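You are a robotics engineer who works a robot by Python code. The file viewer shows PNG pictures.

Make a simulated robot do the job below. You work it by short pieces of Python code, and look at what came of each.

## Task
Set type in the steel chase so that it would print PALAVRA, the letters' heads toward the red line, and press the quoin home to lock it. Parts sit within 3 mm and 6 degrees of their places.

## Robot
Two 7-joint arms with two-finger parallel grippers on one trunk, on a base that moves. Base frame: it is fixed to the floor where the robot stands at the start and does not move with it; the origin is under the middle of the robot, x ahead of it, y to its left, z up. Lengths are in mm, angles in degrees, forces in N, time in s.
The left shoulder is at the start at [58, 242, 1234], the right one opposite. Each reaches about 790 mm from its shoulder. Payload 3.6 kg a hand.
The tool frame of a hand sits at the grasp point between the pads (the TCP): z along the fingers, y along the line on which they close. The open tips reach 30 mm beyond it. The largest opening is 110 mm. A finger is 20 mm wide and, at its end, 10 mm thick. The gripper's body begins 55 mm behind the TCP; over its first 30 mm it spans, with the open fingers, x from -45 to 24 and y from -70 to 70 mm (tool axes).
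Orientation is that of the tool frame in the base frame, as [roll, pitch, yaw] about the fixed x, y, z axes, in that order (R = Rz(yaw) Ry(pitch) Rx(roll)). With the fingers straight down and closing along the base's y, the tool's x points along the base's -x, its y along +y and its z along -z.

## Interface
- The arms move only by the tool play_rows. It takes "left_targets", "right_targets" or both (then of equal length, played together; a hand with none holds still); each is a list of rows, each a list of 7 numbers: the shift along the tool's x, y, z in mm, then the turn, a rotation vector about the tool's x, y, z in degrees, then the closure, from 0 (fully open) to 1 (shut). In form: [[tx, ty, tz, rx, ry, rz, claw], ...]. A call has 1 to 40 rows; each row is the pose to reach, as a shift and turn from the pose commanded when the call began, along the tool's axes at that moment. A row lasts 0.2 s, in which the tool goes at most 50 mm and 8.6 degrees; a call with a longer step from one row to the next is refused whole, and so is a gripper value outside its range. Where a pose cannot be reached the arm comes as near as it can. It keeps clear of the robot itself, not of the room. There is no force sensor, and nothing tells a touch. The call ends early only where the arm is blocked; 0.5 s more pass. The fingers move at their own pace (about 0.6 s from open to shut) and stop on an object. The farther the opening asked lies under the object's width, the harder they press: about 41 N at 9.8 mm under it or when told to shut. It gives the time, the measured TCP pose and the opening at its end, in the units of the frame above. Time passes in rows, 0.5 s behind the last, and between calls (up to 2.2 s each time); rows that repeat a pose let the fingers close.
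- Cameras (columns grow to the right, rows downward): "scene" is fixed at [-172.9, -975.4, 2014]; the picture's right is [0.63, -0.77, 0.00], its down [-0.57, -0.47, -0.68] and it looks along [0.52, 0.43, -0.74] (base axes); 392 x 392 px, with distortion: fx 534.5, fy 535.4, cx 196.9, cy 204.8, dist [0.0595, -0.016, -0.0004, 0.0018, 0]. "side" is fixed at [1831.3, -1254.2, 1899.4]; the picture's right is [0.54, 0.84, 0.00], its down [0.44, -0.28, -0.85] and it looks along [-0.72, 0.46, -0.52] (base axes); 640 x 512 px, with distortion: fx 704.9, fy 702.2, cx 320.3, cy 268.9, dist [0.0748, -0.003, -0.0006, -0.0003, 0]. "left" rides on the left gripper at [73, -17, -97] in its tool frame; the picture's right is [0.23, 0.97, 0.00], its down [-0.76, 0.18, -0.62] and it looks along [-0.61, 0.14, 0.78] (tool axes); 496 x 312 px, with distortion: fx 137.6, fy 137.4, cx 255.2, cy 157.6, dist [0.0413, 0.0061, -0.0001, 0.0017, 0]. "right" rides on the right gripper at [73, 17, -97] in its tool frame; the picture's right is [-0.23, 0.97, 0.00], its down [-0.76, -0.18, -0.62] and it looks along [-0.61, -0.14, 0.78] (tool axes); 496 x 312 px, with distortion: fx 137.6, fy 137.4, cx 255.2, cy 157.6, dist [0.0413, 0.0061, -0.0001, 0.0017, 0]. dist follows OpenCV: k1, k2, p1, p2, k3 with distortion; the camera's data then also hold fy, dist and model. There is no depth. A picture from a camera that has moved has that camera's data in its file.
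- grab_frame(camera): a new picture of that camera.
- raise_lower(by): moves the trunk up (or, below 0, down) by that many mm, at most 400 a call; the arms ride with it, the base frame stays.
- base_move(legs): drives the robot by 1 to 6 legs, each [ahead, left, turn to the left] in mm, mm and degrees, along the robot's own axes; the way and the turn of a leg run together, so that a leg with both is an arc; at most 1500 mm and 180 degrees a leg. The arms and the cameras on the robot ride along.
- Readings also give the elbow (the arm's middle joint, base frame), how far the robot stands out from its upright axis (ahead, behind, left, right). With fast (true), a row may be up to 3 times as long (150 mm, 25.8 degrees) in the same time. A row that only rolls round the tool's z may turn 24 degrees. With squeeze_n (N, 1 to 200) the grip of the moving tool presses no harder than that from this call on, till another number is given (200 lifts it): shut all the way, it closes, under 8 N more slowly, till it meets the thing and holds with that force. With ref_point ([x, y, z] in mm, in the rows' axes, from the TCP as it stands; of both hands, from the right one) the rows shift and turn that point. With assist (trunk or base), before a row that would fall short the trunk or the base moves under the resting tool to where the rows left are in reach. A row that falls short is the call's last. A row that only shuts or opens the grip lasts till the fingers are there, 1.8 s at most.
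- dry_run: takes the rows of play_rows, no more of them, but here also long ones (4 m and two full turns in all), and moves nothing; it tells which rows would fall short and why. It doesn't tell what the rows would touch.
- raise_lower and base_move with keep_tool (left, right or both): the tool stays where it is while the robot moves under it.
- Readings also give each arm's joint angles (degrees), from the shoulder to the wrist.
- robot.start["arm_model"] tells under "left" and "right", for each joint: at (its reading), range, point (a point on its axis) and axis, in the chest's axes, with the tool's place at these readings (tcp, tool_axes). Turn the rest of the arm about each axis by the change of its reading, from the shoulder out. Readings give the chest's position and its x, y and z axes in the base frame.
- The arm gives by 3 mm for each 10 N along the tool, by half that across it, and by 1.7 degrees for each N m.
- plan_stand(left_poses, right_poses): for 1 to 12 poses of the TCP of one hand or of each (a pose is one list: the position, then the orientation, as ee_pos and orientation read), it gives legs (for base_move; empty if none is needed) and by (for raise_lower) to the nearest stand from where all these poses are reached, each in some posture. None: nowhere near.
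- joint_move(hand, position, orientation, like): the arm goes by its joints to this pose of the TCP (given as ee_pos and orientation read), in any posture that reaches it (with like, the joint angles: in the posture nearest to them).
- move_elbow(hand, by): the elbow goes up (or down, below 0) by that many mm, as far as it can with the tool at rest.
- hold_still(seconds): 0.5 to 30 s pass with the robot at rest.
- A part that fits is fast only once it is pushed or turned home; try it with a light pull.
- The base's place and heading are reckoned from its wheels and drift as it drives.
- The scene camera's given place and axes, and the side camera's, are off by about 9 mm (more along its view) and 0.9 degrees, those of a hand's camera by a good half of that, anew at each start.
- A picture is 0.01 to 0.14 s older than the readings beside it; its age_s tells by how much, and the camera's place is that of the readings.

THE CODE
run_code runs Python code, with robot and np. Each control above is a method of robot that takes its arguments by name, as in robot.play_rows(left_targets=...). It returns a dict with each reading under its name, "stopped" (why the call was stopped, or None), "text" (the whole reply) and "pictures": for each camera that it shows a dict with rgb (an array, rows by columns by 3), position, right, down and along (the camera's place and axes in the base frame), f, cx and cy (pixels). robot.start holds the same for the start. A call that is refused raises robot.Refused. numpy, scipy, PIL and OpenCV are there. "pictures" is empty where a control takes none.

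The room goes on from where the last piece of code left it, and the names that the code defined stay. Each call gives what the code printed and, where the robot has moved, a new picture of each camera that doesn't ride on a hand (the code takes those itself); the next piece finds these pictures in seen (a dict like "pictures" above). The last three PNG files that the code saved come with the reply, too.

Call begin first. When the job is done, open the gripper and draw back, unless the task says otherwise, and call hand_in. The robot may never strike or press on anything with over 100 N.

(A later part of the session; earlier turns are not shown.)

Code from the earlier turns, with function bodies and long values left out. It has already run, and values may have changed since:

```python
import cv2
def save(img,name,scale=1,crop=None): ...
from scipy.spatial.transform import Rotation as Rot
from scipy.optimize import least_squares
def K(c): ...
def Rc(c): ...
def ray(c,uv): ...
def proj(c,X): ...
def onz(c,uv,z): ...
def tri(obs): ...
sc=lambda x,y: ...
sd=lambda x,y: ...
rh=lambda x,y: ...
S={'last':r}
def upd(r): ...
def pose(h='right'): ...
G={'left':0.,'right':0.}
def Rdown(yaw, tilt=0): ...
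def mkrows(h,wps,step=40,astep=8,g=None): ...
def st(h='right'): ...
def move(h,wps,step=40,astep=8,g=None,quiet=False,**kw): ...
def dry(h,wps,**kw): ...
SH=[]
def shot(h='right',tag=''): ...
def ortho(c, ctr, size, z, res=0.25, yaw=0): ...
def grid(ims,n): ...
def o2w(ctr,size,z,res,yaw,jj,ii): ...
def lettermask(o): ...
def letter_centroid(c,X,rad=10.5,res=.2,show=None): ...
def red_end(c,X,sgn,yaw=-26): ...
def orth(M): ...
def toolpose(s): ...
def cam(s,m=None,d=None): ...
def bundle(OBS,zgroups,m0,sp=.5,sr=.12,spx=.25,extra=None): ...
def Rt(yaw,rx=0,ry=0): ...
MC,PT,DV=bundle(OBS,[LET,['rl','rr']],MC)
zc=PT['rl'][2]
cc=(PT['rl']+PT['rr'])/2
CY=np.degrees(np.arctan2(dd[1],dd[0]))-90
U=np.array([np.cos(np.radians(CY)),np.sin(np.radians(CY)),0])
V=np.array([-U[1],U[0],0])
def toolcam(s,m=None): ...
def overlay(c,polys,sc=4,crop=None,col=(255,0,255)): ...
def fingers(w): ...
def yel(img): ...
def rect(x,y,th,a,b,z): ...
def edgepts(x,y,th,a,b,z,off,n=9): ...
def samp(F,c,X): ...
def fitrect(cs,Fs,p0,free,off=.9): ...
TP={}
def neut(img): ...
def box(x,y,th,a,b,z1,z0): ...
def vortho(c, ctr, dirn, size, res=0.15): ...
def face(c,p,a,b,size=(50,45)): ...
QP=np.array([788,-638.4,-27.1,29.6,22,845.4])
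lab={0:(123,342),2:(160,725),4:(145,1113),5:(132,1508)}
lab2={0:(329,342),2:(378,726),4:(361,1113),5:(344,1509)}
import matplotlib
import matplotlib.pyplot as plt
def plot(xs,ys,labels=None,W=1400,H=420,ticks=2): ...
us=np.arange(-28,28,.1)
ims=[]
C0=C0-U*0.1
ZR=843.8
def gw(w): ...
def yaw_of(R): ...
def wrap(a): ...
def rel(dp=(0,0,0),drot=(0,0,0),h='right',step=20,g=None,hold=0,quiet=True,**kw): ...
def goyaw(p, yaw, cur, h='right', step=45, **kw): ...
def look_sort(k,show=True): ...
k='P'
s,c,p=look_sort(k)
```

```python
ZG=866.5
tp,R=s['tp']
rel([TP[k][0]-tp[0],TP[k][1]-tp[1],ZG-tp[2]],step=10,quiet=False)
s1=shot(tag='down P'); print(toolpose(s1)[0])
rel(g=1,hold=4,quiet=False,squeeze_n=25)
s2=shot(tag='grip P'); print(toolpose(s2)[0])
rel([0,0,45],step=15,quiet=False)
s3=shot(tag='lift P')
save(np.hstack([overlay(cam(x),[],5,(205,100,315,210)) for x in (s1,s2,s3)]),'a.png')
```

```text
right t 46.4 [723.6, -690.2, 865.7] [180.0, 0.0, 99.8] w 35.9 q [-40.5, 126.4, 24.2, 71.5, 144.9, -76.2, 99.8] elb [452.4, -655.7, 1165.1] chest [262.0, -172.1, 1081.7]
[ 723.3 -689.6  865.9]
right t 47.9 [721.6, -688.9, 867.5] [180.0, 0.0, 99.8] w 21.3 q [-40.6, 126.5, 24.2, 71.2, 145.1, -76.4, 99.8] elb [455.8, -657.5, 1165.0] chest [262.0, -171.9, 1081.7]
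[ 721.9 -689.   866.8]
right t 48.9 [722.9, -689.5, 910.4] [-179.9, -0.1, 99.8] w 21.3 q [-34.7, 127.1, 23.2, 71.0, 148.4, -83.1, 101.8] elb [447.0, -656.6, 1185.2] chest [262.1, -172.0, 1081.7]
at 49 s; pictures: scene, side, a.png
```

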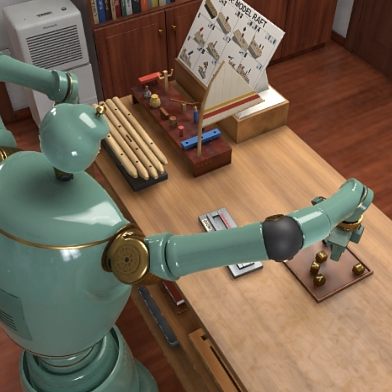

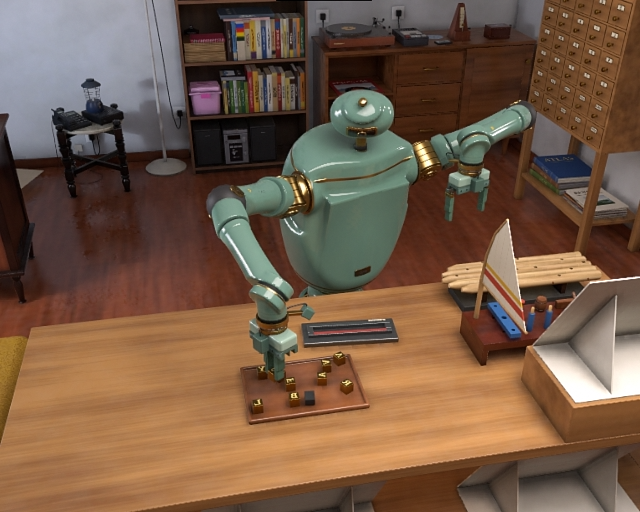

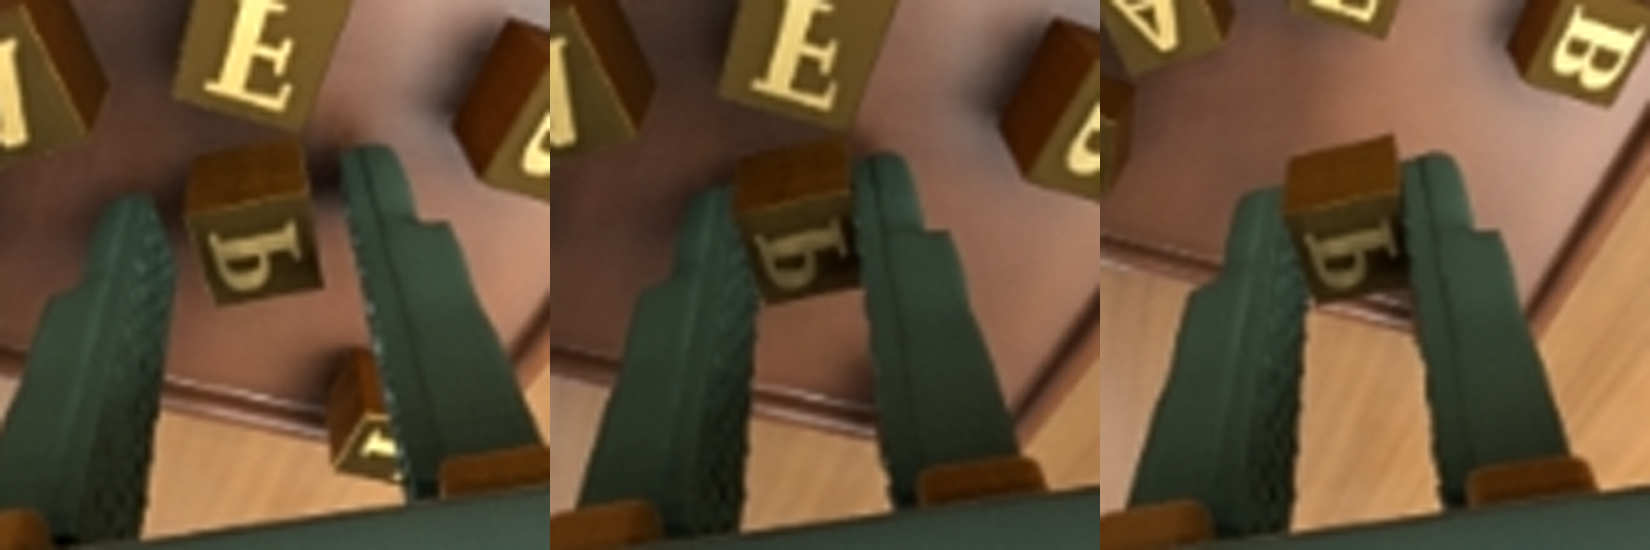

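```python
YP=CY+90
def cw(u,v,z): return np.array([*(C0+u*U+v*V)[:2],z])
def wc(X): X=np.array(X,float); return np.stack([(X-C0)@U,(X-C0)@V,X[...,2]],-1)
goyaw(cw(0,-80,915),YP,-80.5)
move('right',[(cw(0,-80,893),Rdown(YP))],step=15)
s=shot(tag='P hover'); c=cam(s); print(wc(s['tp'][0]),yaw_of(s['tp'][1])-YP)
def slotpoly(z=ZR): return [np.array([cw(u,v,z) for u,v in [(11.3,t) for t in np.linspace(-93.2,93.2,20)]+[(-11.3,t) for t in np.linspace(93.2,-93.2,20)]])]
save(overlay(c,slotpoly(),5,(150,20,370,220)),'a.png')
def tbox(x=0,y=0,zt=18.5,h=23,a=22,b=22): return box(x,y,0,a,b,zt,zt+h)
save(np.hstack([overlay(toolcam(s),[],12,(230,110,295,175)),overlay(toolcam(s),tbox(),12,(230,110,295,175))]),'b.png')
```

```text
right t 53.2 [581.9, -487.1, 914.2] [-179.8, -0.1, -116.6] w 21.3 q [-25.5, 112.3, 40.4, 129.4, 129.1, -92.8, 17.0] elb [387.8, -692.4, 1160.3] chest [264.1, -169.8, 1076.9]
right t 54.0 [580.9, -488.2, 894.5] [-179.8, -0.1, -116.6] w 21.2 q [-28.5, 112.3, 39.4, 129.9, 124.6, -89.4, 16.7] elb [393.9, -693.3, 1153.9] chest [264.3, -169.8, 1076.8]
[ -0.1 -79.9 893.9] -0.23904065006651365
at 54 s; pictures: scene, side, a.png, b.png
```

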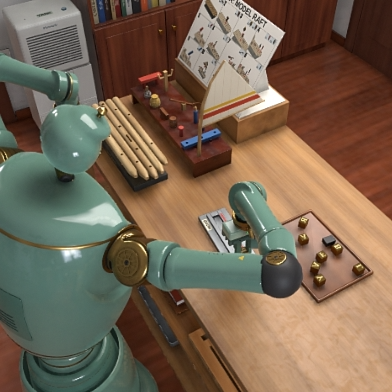

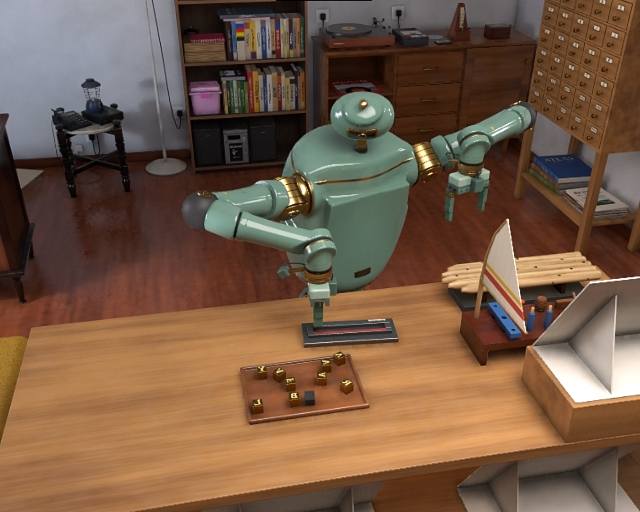

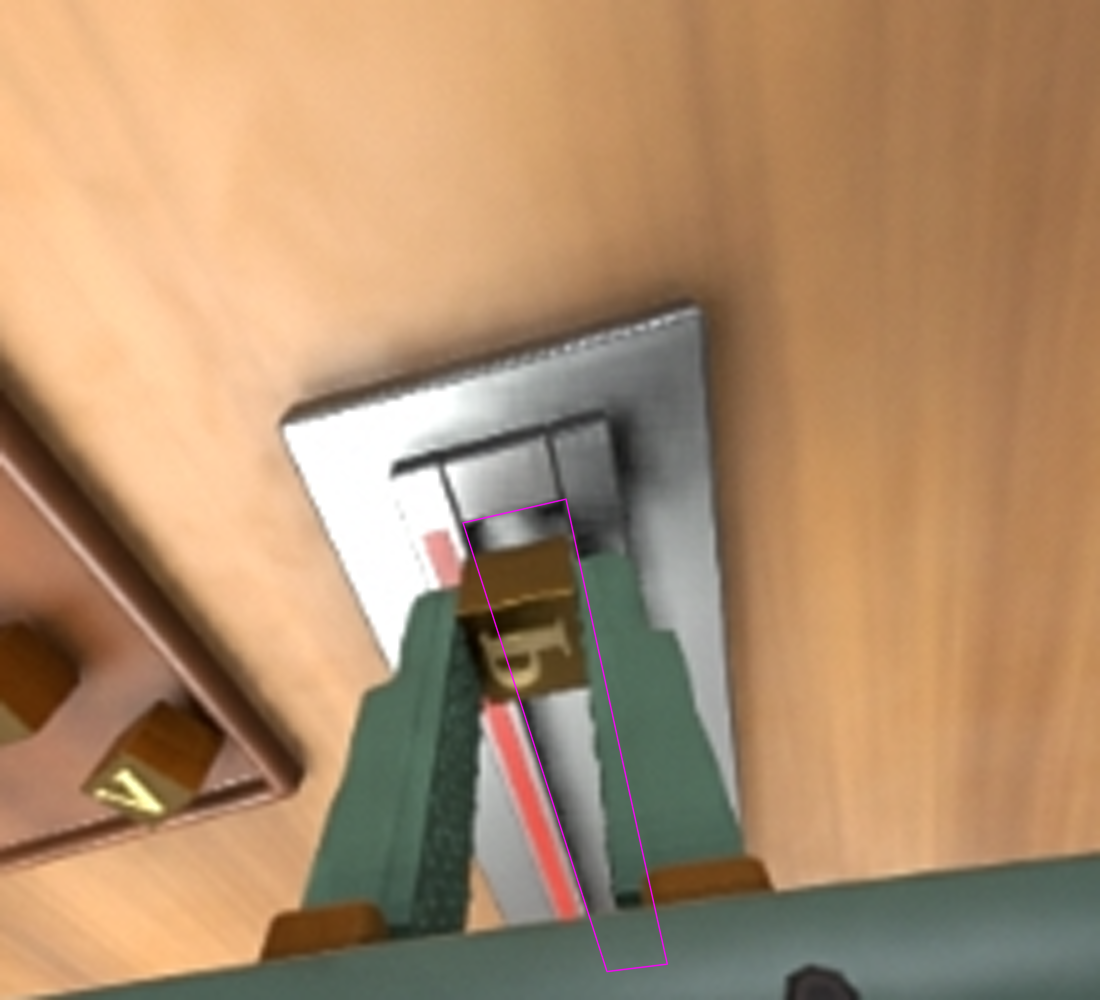

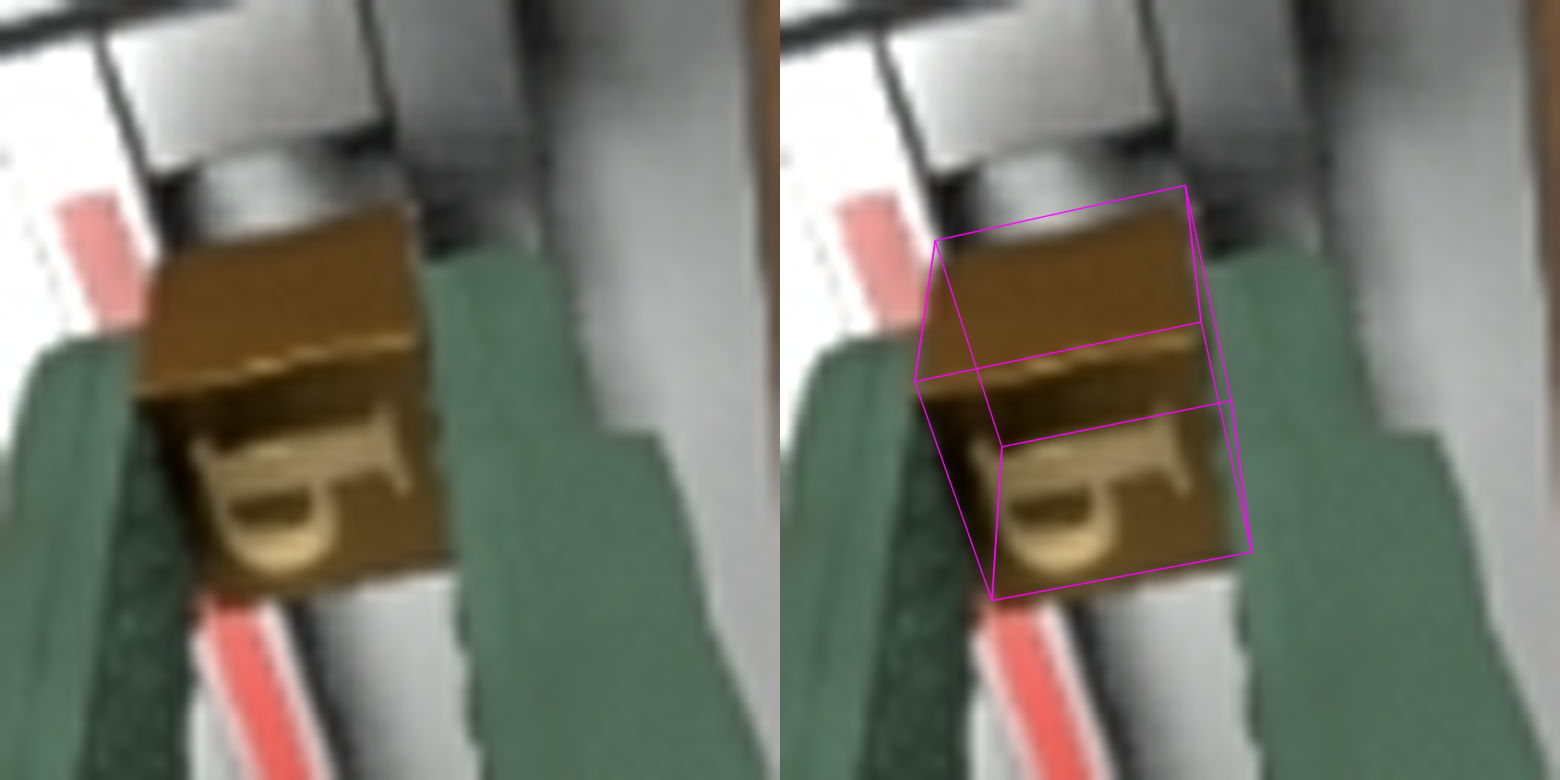

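```python
def plane(c,ctr,e1,e2,size,res=.1):
    W,H=int(size[0]/res),int(size[1]/res); jj,ii=np.meshgrid(np.arange(W),np.arange(H))
    X=np.array(ctr,float)+((jj-W/2+.5)*res)[...,None]*np.array(e1)+((ii-H/2+.5)*res)[...,None]*np.array(e2)
    uv=proj(c,X.reshape(-1,3)).reshape(H,W,2).astype(np.float32)
    return cv2.remap(c['rgb'],uv[...,0],uv[...,1],cv2.INTER_CUBIC)
def lines(im,res,xs=(),ys=(),col=(0,255,255)):
    im=im.copy(); H,W=im.shape[:2]
    for x in xs:
        j=int(round((W/2-.5+x/res)*16))
        for i in range(0,H,16): cv2.line(im,(j,i*16),(j,(i+4)*16),col,1,cv2.LINE_AA,4)
    for y in ys:
        i=int(round((H/2-.5+y/res)*16))
        for j in range(0,W,16): cv2.line(im,(j*16,i),((j+4)*16,i),col,1,cv2.LINE_AA,4)
    return im
tc=toolcam(s); ims=[]
for ss in (s2,s3,s):
    tc=toolcam(ss)
    ims+= [lines(plane(tc,(0,0,18.5),(0,1,0),(-1,0,0),(50,40)),.1,(-11,11),(-11,11)), lines(plane(tc,(9.8,0,30),(0,1,0),(0,0,-1),(50,40)),.1,(-11,11),(-11.5,11.5))]
save(grid(ims,2),'a.png')
def wood(img):
    a=img.astype(float); return (a[...,0]-a[...,2])/(a.sum(2)+30)
def redn(img):
    a=img.astype(float); return a[...,0]-(a[...,1]+a[...,2])/2
us=np.arange(-55,55,.1); ys=[];lb=[]
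for i,vr in ((0,(-110,-90)),(1,(-90,-70)),(2,(-80,-40)),(2,(-20,20)),(3,(0,40)),(3,(50,70)),(len(SH)-1,(-115,-95))):
    c=cam(SH[i]); F=wood(c['rgb']); ys.append([samp(F,c,[cw(u,v,835.7) for v in np.linspace(*vr,20)]).mean() for u in us]); lb.append(str((i,vr)))
save(plot(us,ys,lb,W=1600,H=500),'b.png')
c=cam(s)
save(lines(plane(c,cw(0,-80,ZR),-U,V,(70,90),.1),.1,(-11.3,11.3,-14.3,-20.3),(-13.2,)),'c.png')
```

```text
at 54 s; pictures: a.png, b.png, c.png
```

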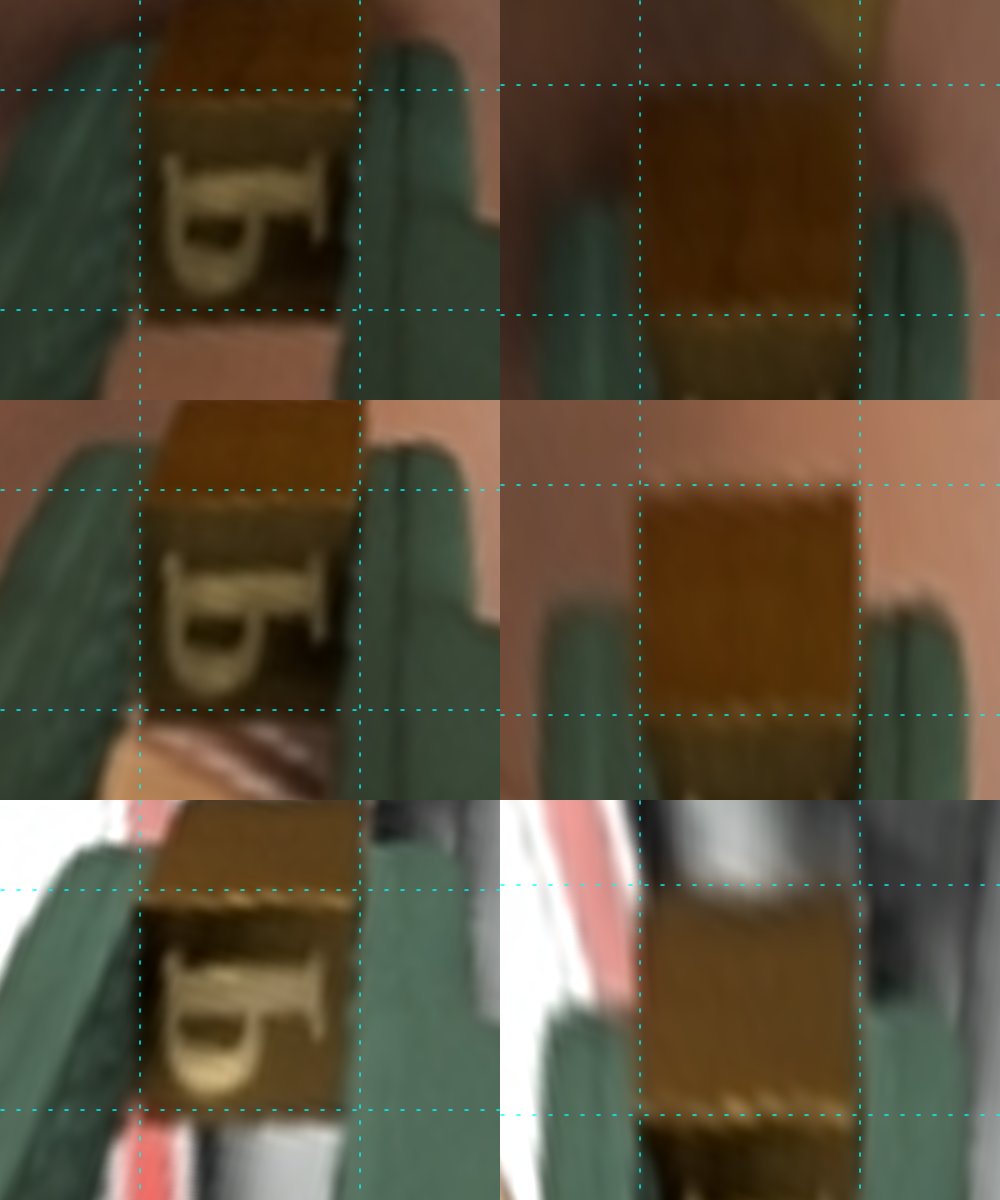

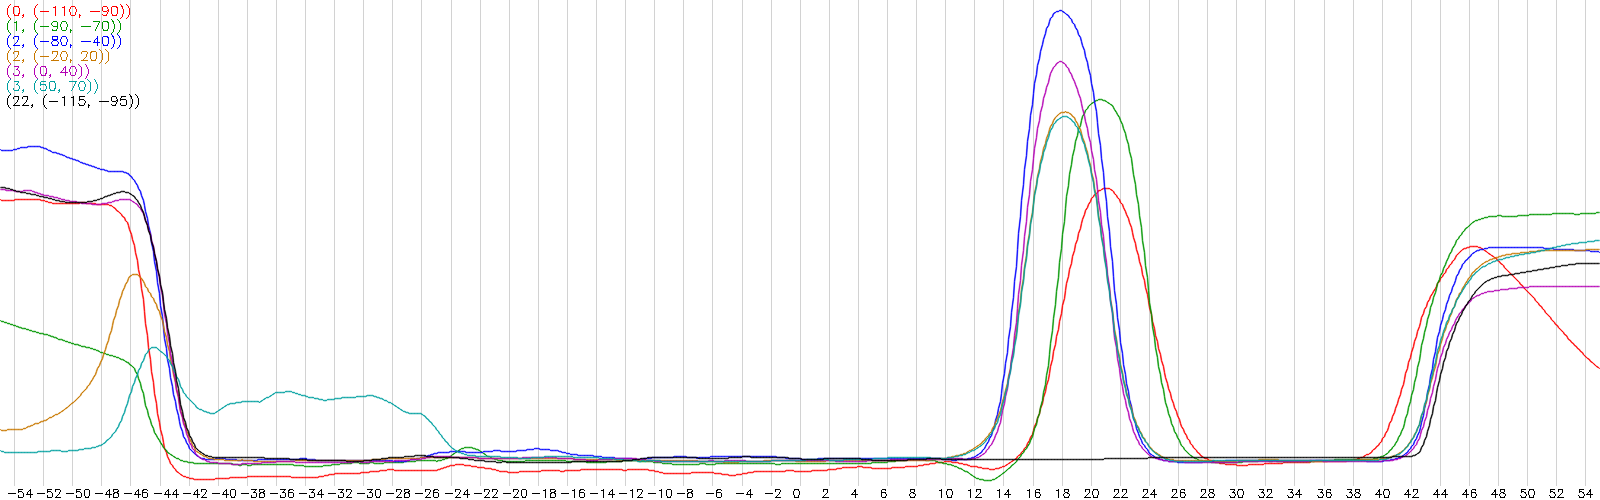

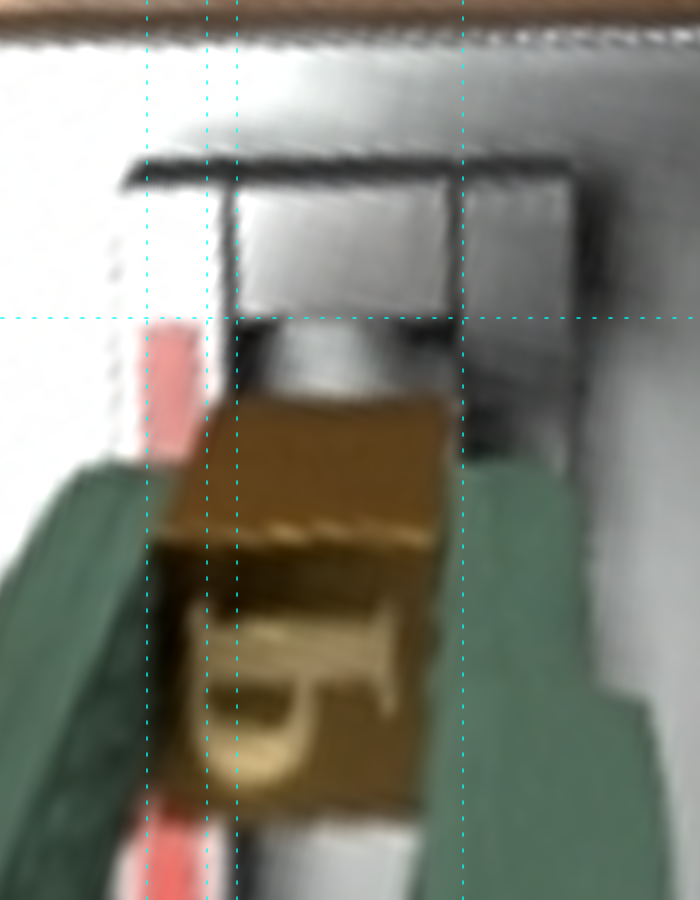

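```python
def stripe_obs(c):
    img=c['rgb']; F=redn(img); a=img.astype(float); GB=a[...,1]-a[...,2]; GR=a[...,1]-a[...,0]
    us=np.arange(-7,7.01,.2); obs=[]
    for v in np.arange(-90,91,4.):
        X=np.array([[cw(17.3+u,v+dv,ZR) for u in us] for dv in(-1.5,0,1.5)]).reshape(-1,3)
        uv=proj(c,X)
        if uv.min()<3 or uv[:,1].max()>305 or uv[:,0].max()>490: continue
        pr=samp(F,c,X).reshape(3,-1).mean(0); gb=samp(GB,c,X); gr=samp(GR,c,X)
        if pr.max()<45 or gb.max()>14 or gr.max()>9 or max(pr[0],pr[-1])>.22*pr.max(): continue
        w=np.clip(pr-.3*pr.max(),0,None); u0=(w*us).sum()/w.sum()
        obs.append((proj(c,cw(17.3+u0,v,ZR))[0],ZR,0,17.3,.15,v))
    # ends
    vs=np.arange(-8,8.01,.1)
    for sg in(-1,1):
        X=np.array([[cw(17.3+du,sg*(93.2+t),ZR) for t in vs] for du in(-1,0,1)]).reshape(-1,3)
        uv=proj(c,X)
        if uv.min()<3 or uv[:,1].max()>305: continue
        pr=samp(F,c,X).reshape(3,-1).mean(0)
        if pr[:30].min()<45 or samp(GB,c,X).max()>14 or samp(GR,c,X).max()>9 or pr[-1]>15: continue
        lv=pr[20:50].mean()/2; j=np.argmax(pr<lv); t=vs[j-1]+.1*(pr[j-1]-lv)/(pr[j-1]-pr[j])
        obs.append((proj(c,cw(17.3,sg*(93.2+t),ZR))[0],ZR,1,sg*93.2,.3 if sg<0 else .6,sg*93.2))
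    return obs
def localize(s,verbose=True):
    d=np.zeros(6)
    for it in range(2):
        obs=stripe_obs(cam(s,MC,d))
        def f(d):
            c=cam(s,MC,d)
            return np.r_[[(wc(onz(c,o[0],o[1])[0])[o[2]]-o[3])/o[4] for o in obs],d[:3]/.55,d[3:]/.12]
        sol=least_squares(f,d,loss='soft_l1'); d=sol.x
    s['d']=d; p,R=s['tp']; p=p+d[:3]; R=Rot.from_rotvec(np.radians(d[3:]))*R
    e=np.degrees((R*Rdown(YP).inv()).as_rotvec())
    if verbose: print('loc uvz',np.round(wc(p),2).tolist(),'raw',np.round(wc(s['tp'][0]),2).tolist(),'rot(U,V,z)',np.round([e@U,e@V,e[2]],2).tolist(),'n',len(obs),'ends',[o[3] for o in obs if o[2]==1],'rms',np.round(np.sqrt(np.mean(sol.fun[:len(obs)]**2)),2) if obs else None)
    return p,R,e
HB=np.array([-1.3,-0.2,40.5])  # bottom centre of the held sort, tool frame
p,R,e=localize(s); b=wc(p+R.apply(HB)); print(b)
rel(-b[0]*U+(-80.3-b[1])*V+np.array([0,0,846.5-b[2]]),-e,step=5)
s=shot(tag='P low'); p,R,e=localize(s); b=wc(p+R.apply(HB)); print(b)
save(lines(plane(cam(s),cw(0,-80,ZR),-U,V,(70,90),.1),.1,(-11.3,11.3,-14.3,-20.3),(-13.2,)),'c.png')
```

```text
loc uvz [-0.65, -80.35, 893.68] raw [-0.08, -79.87, 893.94] rot(U,V,z) [-0.14, -0.1, -0.21] n 24 ends [-93.2] rms 0.58
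[ -0.4 -79.1 853.2]
loc uvz [-0.29, -81.89, 886.1] raw [-0.21, -81.89, 886.13] rot(U,V,z) [-0.05, 0.42, 0.31] n 20 ends [] rms 0.54
[ -0.4 -80.6 845.6]
at 55 s; pictures: scene, side, c.png
```

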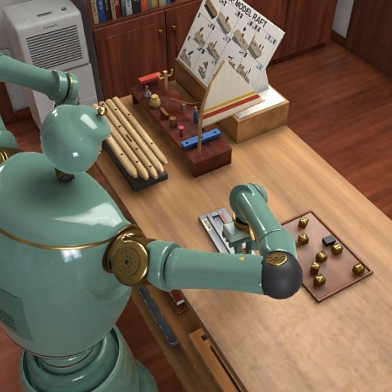

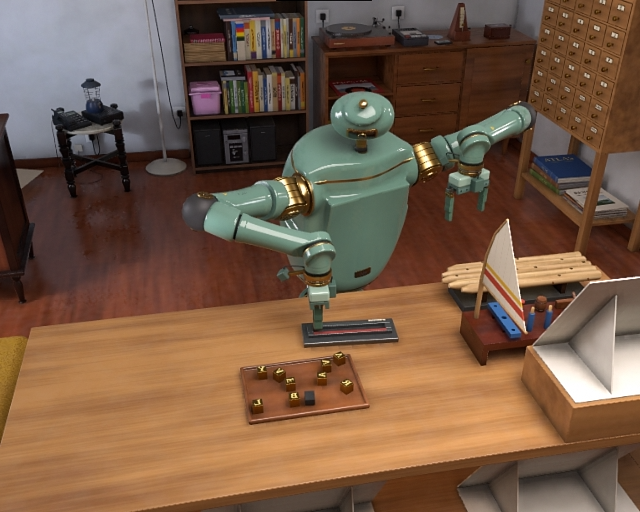

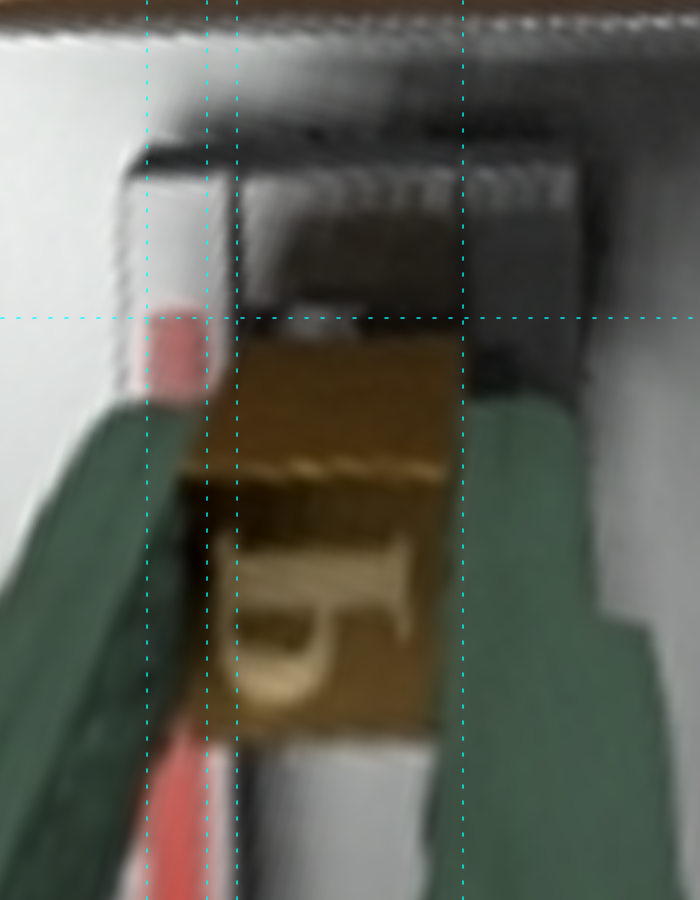

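```python
def view(s,v,size=(70,90),res=.1): return lines(plane(cam(s),cw(0,v,ZR),-U,V,size,res),res,(-11.3,11.3,-14.3,-20.3),(-93.2-v,93.2-v))
def chk(tag=''):
    s=shot(tag=tag); p,R,e=localize(s); b=wc(p+R.apply(HB)); print('   foot',np.round(b,2).tolist(),'w',s['w']); return s,b,e
rel(0.4*U,step=5)
sa,b,e=chk()
rel(-b[0]*U+[0,0,-4.5],step=2)
sb,b,e=chk()
save(np.hstack([view(x,-80) for x in (sa,sb)]),'c.png')
```

```text
loc uvz [0.18, -81.77, 886.37] raw [0.17, -81.77, 886.38] rot(U,V,z) [0.03, 0.4, 0.26] n 20 ends [] rms 0.39
   foot [0.09, -80.44, 845.87] w 21.2
loc uvz [0.29, -80.84, 882.13] raw [0.87, -80.78, 882.25] rot(U,V,z) [0.06, 0.36, 0.26] n 19 ends [] rms 0.37
   foot [0.23, -79.49, 841.63] w 21.2
at 56 s; pictures: scene, side, c.png
```

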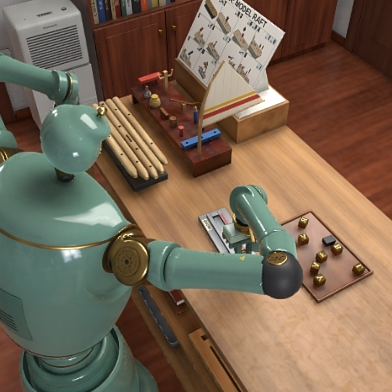

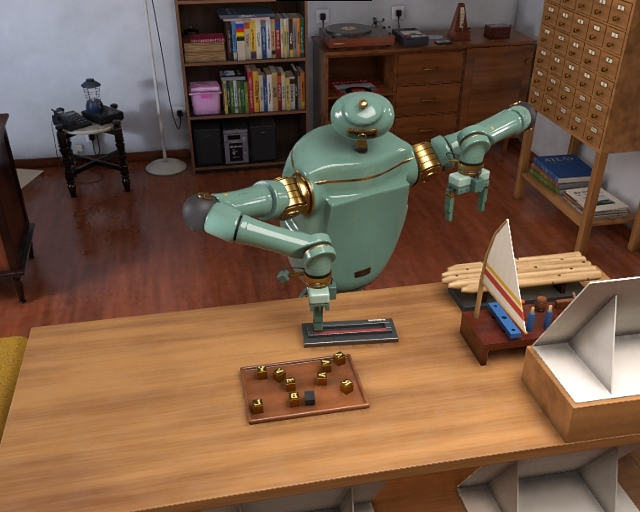

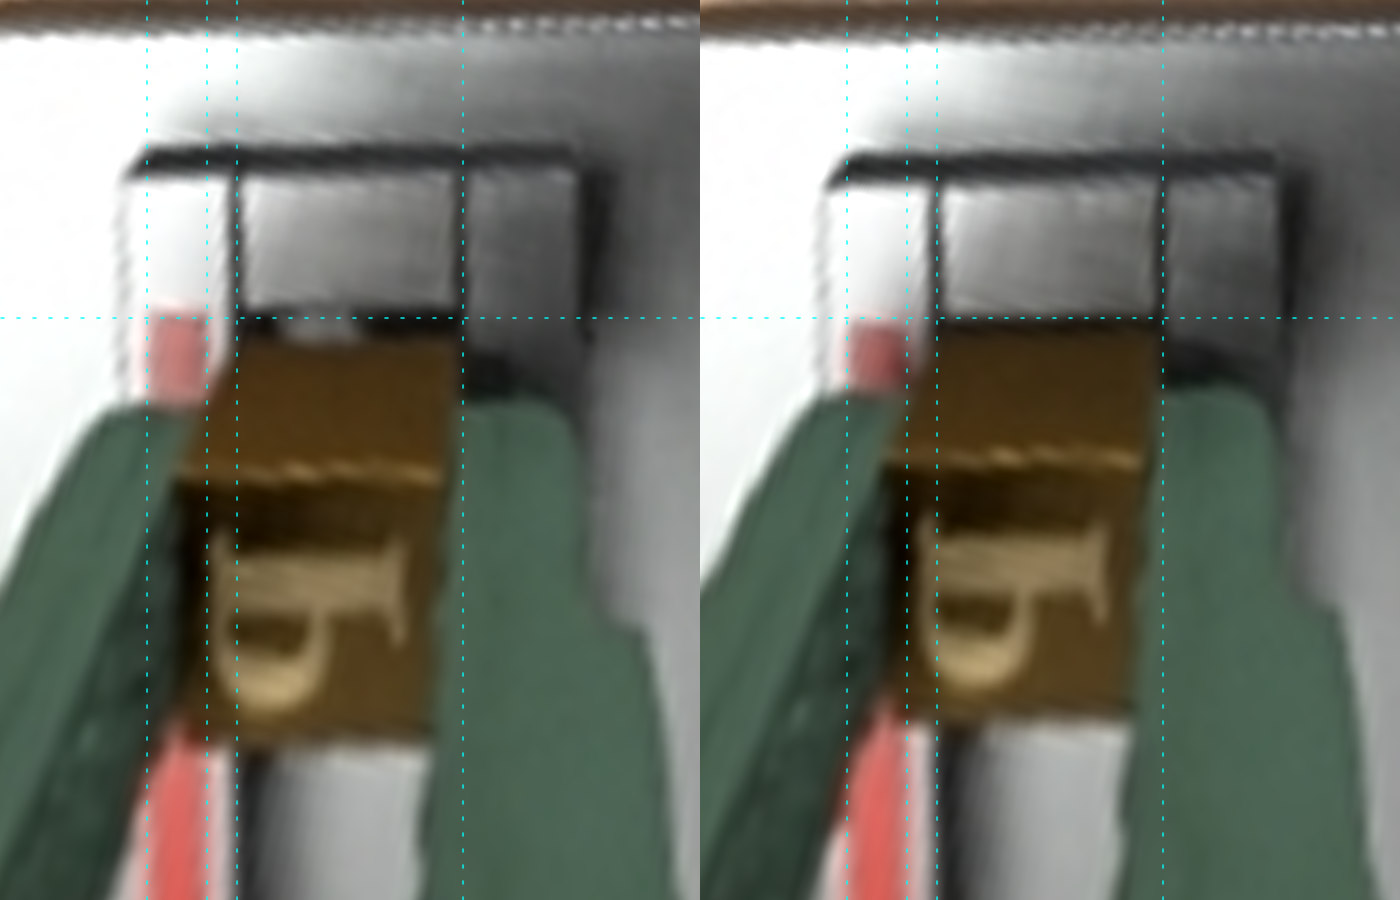

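```python
rel([0,0,-3.5],step=2)
sa,b,e=chk()
rel(-2.2*V,step=1)
sb,b,e=chk()
rel([0,0,-2.0],step=1)
sc_,b,e=chk()
save(np.hstack([view(x,-80,(54,80)) for x in (sa,sb,sc_)]),'c.png')
save(np.hstack([lines(plane(toolcam(ss),(0,0,18.5),(0,1,0),(-1,0,0),(40,50)),.1,(-11,11),(-11,11)) for ss in (s,sa,sb,sc_)]),'b.png')
```

```text
loc uvz [0.23, -82.37, 879.28] raw [0.45, -82.36, 879.34] rot(U,V,z) [0.07, 0.4, 0.27] n 17 ends [] rms 0.5
   foot [0.14, -81.02, 838.78] w 21.2
loc uvz [0.09, -82.69, 879.61] raw [0.29, -82.68, 879.67] rot(U,V,z) [0.3, 0.24, 0.23] n 18 ends [] rms 0.72
   foot [0.12, -81.17, 839.12] w 21.2
loc uvz [0.29, -82.49, 877.3] raw [0.24, -82.49, 877.3] rot(U,V,z) [0.36, 0.31, 0.17] n 17 ends [] rms 0.7
   foot [0.27, -80.93, 836.81] w 21.2
at 58 s; pictures: scene, side, c.png, b.png
```

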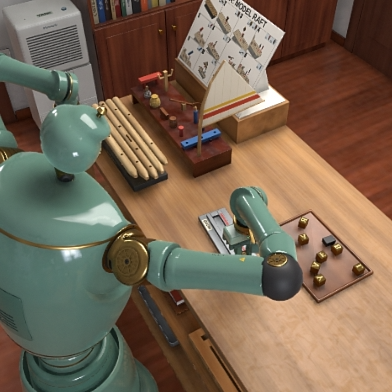

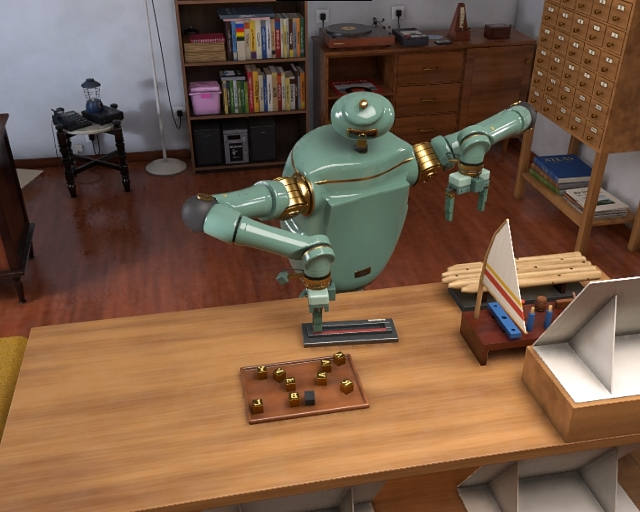

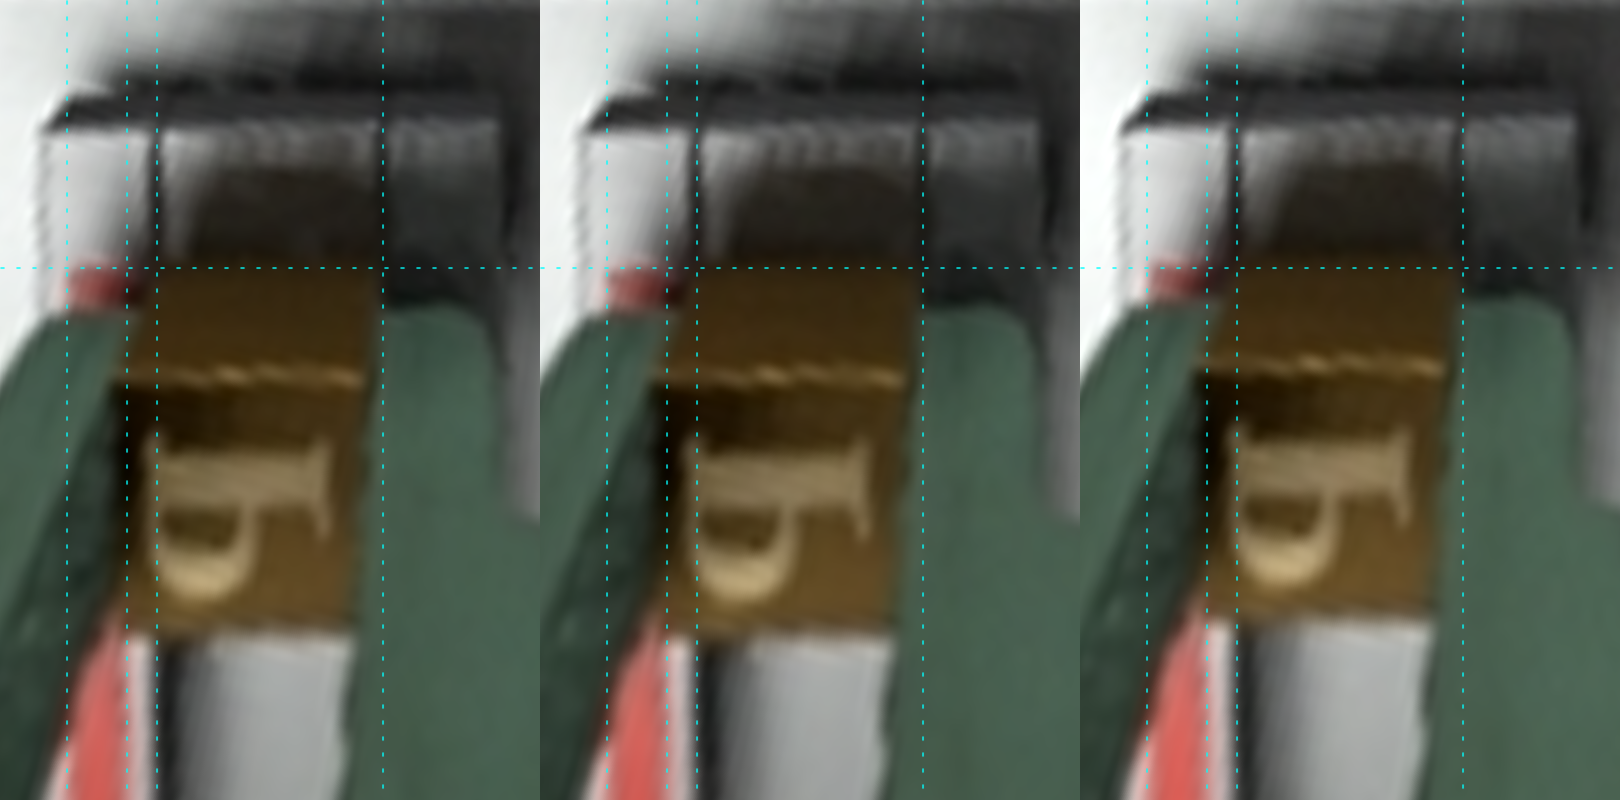

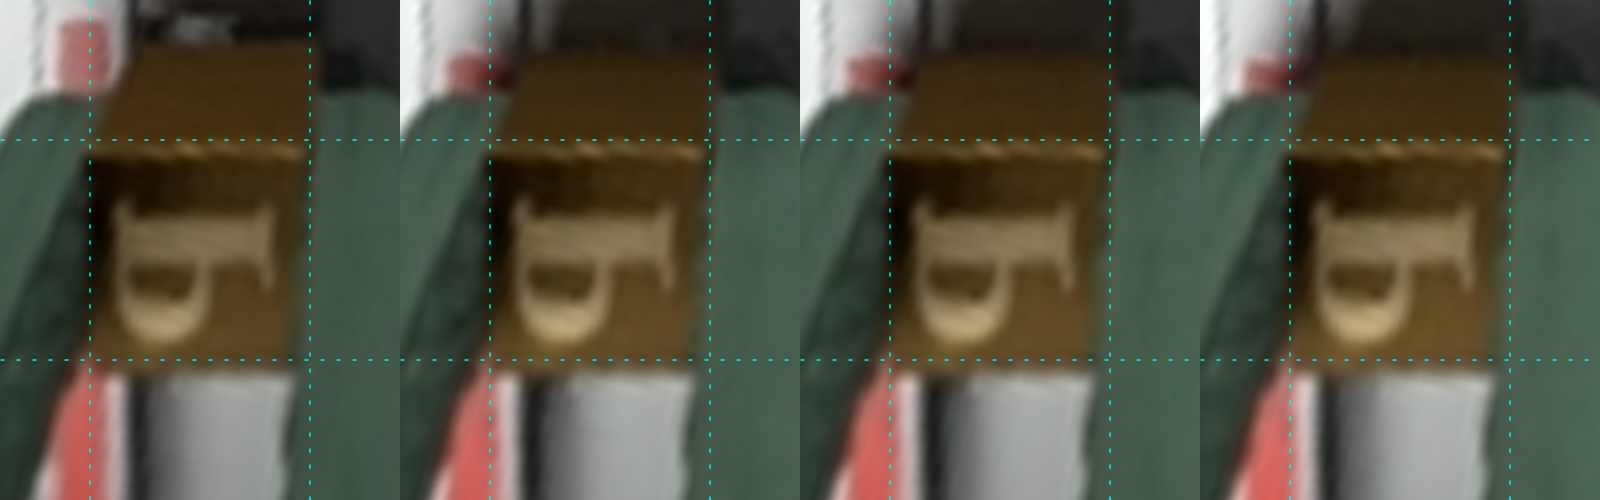

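```python
rel(1.3*V+[0,0,-1.5],step=1)
sa,b,e=chk()
rel(g=gw(32),hold=2)
sb,b,e=chk()
rel([0,0,25],step=10)
sc_,b,e=chk()
rel(70*V,step=30)
sd_,b,e=chk('after P')
save(np.hstack([lines(plane(cam(x),cw(0,-80,858.5),-U,V,(40,70),.1),.1,(-11,11),(-13.2,8.8)) for x in (sa,sb,sc_,sd_)]),'c.png')
save(overlay(cam(sd_),[],4,(130,0,380,200)),'a.png')
```

```text
loc uvz [0.56, -82.4, 874.46] raw [1.08, -82.36, 874.59] rot(U,V,z) [0.05, 0.42, 0.26] n 17 ends [] rms 0.89
   foot [0.45, -81.07, 833.96] w 21.2
loc uvz [0.21, -82.38, 874.37] raw [0.8, -82.32, 874.49] rot(U,V,z) [-0.01, 0.44, 0.23] n 20 ends [] rms 0.35
   foot [0.1, -81.09, 833.87] w 32.3
loc uvz [-0.4, -82.95, 899.66] raw [-0.72, -83.57, 899.4] rot(U,V,z) [0.04, 0.51, 0.23] n 32 ends [-93.2] rms 0.56
   foot [-0.57, -81.62, 859.16] w 32.3
loc uvz [0.24, -13.35, 900.77] raw [0.1, -13.24, 901.5] rot(U,V,z) [0.01, 0.27, 0.24] n 42 ends [-93.2, 93.2] rms 0.36
   foot [0.24, -12.04, 860.27] w 32.3
at 62 s; pictures: scene, side, c.png, a.png
```

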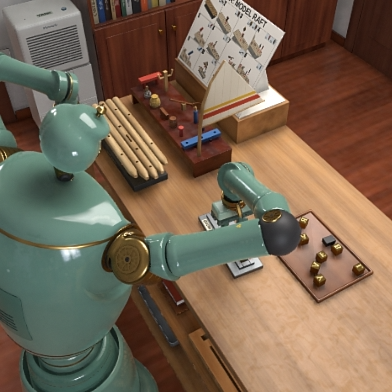

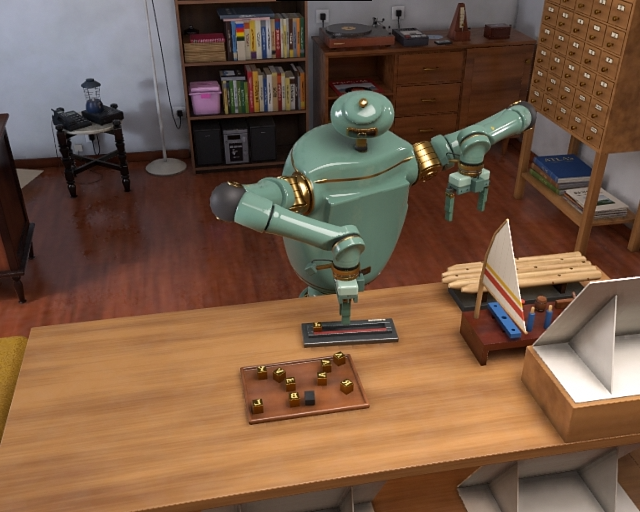

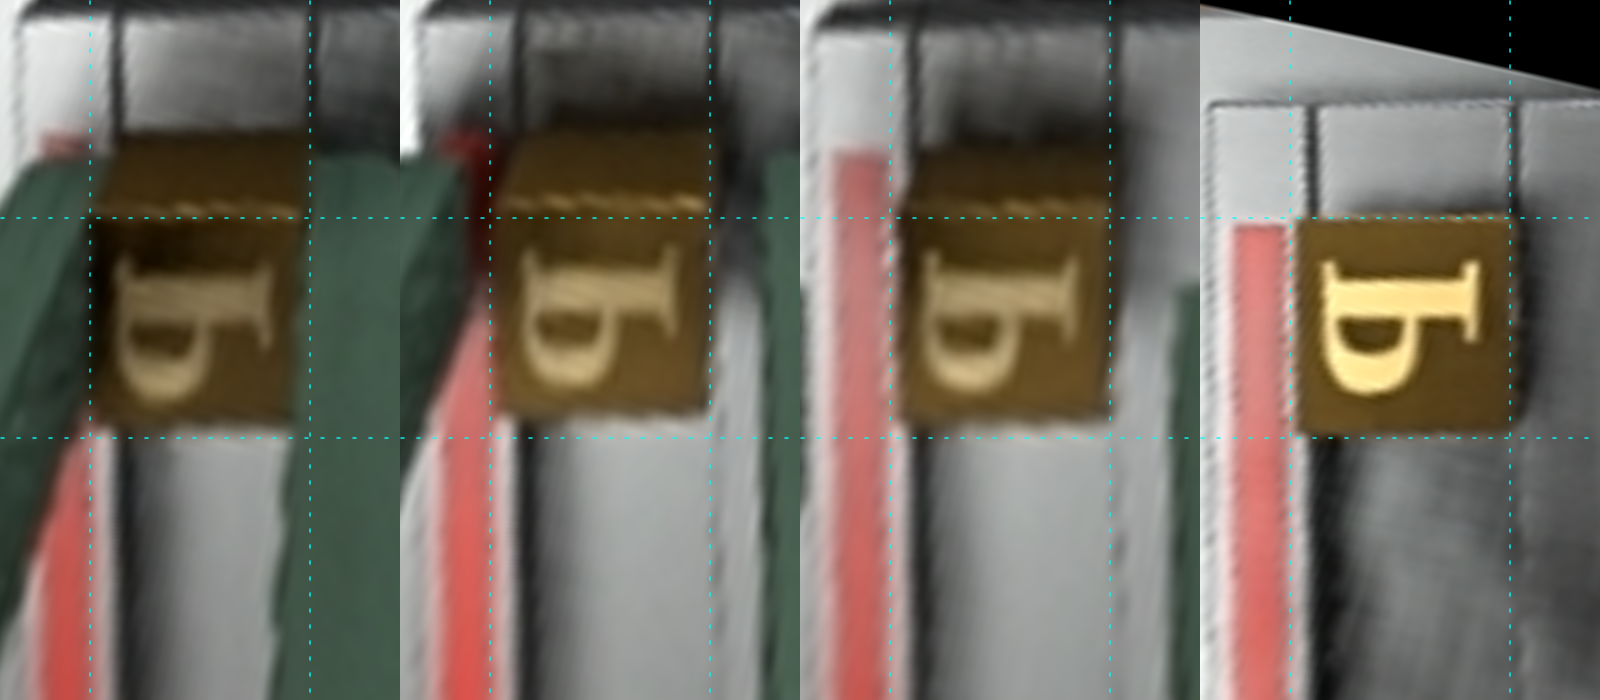

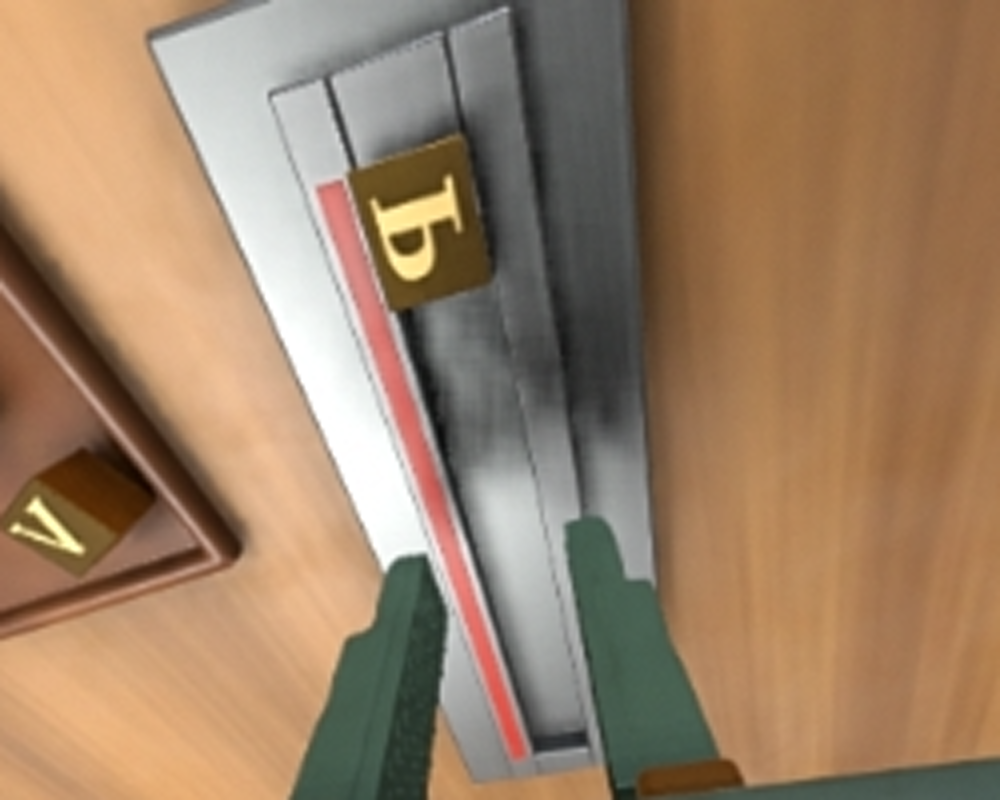

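```python
ob=[]
for x in (sb,sc_,sd_):
    c=cam(x); X=cw(0.5,-81.5,858); 
    Xc=letter_centroid(c,X,rad=8.8); ob.append((c,proj(c,Xc)[0]))
X,e=tri(ob); print(wc(X),e)
p,q=fitrect([cam(sd_)],[yel(sd_['rgb'])],[*cw(0,-82,0)[:2],CY,22,22,856],[0,1,2,3,4]); print(wc(np.r_[p[:2],p[5]]),p[2]-CY,p[3:5])
ZG=868
def hover_pick(k,yaw,w=34):
    p0,_=pose()
    if p0[2]<915: rel([0,0,918-p0[2]],step=30)
    goyaw([*TP[k][:2],920],yaw,S['yaw'],g=gw(w),quiet=True)
    move('right',[([*TP[k][:2],888],Rdown(yaw))],step=20)
    s,c,p=look_sort(k)
    return s,c,p
def pick(k,s,p,zg=None):
    zg=ZG if zg is None else zg
    tp,R=s['tp']; t=(TP[k][:2]+p[:2])/2
    e=np.degrees((R*Rdown(S['yaw']).inv()).as_rotvec())
    rel([t[0]-tp[0],t[1]-tp[1],zg-tp[2]],-e*.7,step=8)
    s1=shot(tag='down '+k)
    rel(g=1,hold=4,squeeze_n=25)
    s2=shot(tag='grip '+k); z=(toolpose(s1)[0][2]+toolpose(s2)[0][2])/2
    rel([0,0,48],step=15,quiet=False)
    s3=shot(tag='lift '+k); S['zt']=z-848
    print('grip z',toolpose(s1)[0],toolpose(s2)[0])
    im=np.hstack([overlay(cam(x),[],4,(205,100,315,210)) for x in (s1,s2)]+[lines(plane(toolcam(s3),(0,0,S['zt']),(0,1,0),(-1,0,0),(44,44)),.1,(-11,11),(-11,11))])
    return s3,im
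k='a1'
s,c,p=hover_pick(k,13.9)
save(overlay(c,box(*p,826),5,(170,60,350,220)),'a.png')
```

```text
[  1.3 -82.6 858.6] [array([0. , 0.2]), array([-0.4, -0.1]), array([ 0.4, -0.1])]
[  0.3 -82.5 856. ] 2.18725829390052 [22.3 21.6]
right t 66.0 [683.6, -656.5, 889.0] [179.8, 0.1, -166.1] w 33.8 q [-32.3, 114.8, 32.5, 88.9, 133.1, -87.2, 24.0] elb [402.6, -690.6, 1150.2] chest [264.4, -171.9, 1077.4]
a1 seen [ 682.8 -656.7  -77.9] map [ 683.  -657.2  -76.1] tool [ 683.7 -655.8  888. ] 13.87
at 66 s; pictures: scene, side, a.png
```

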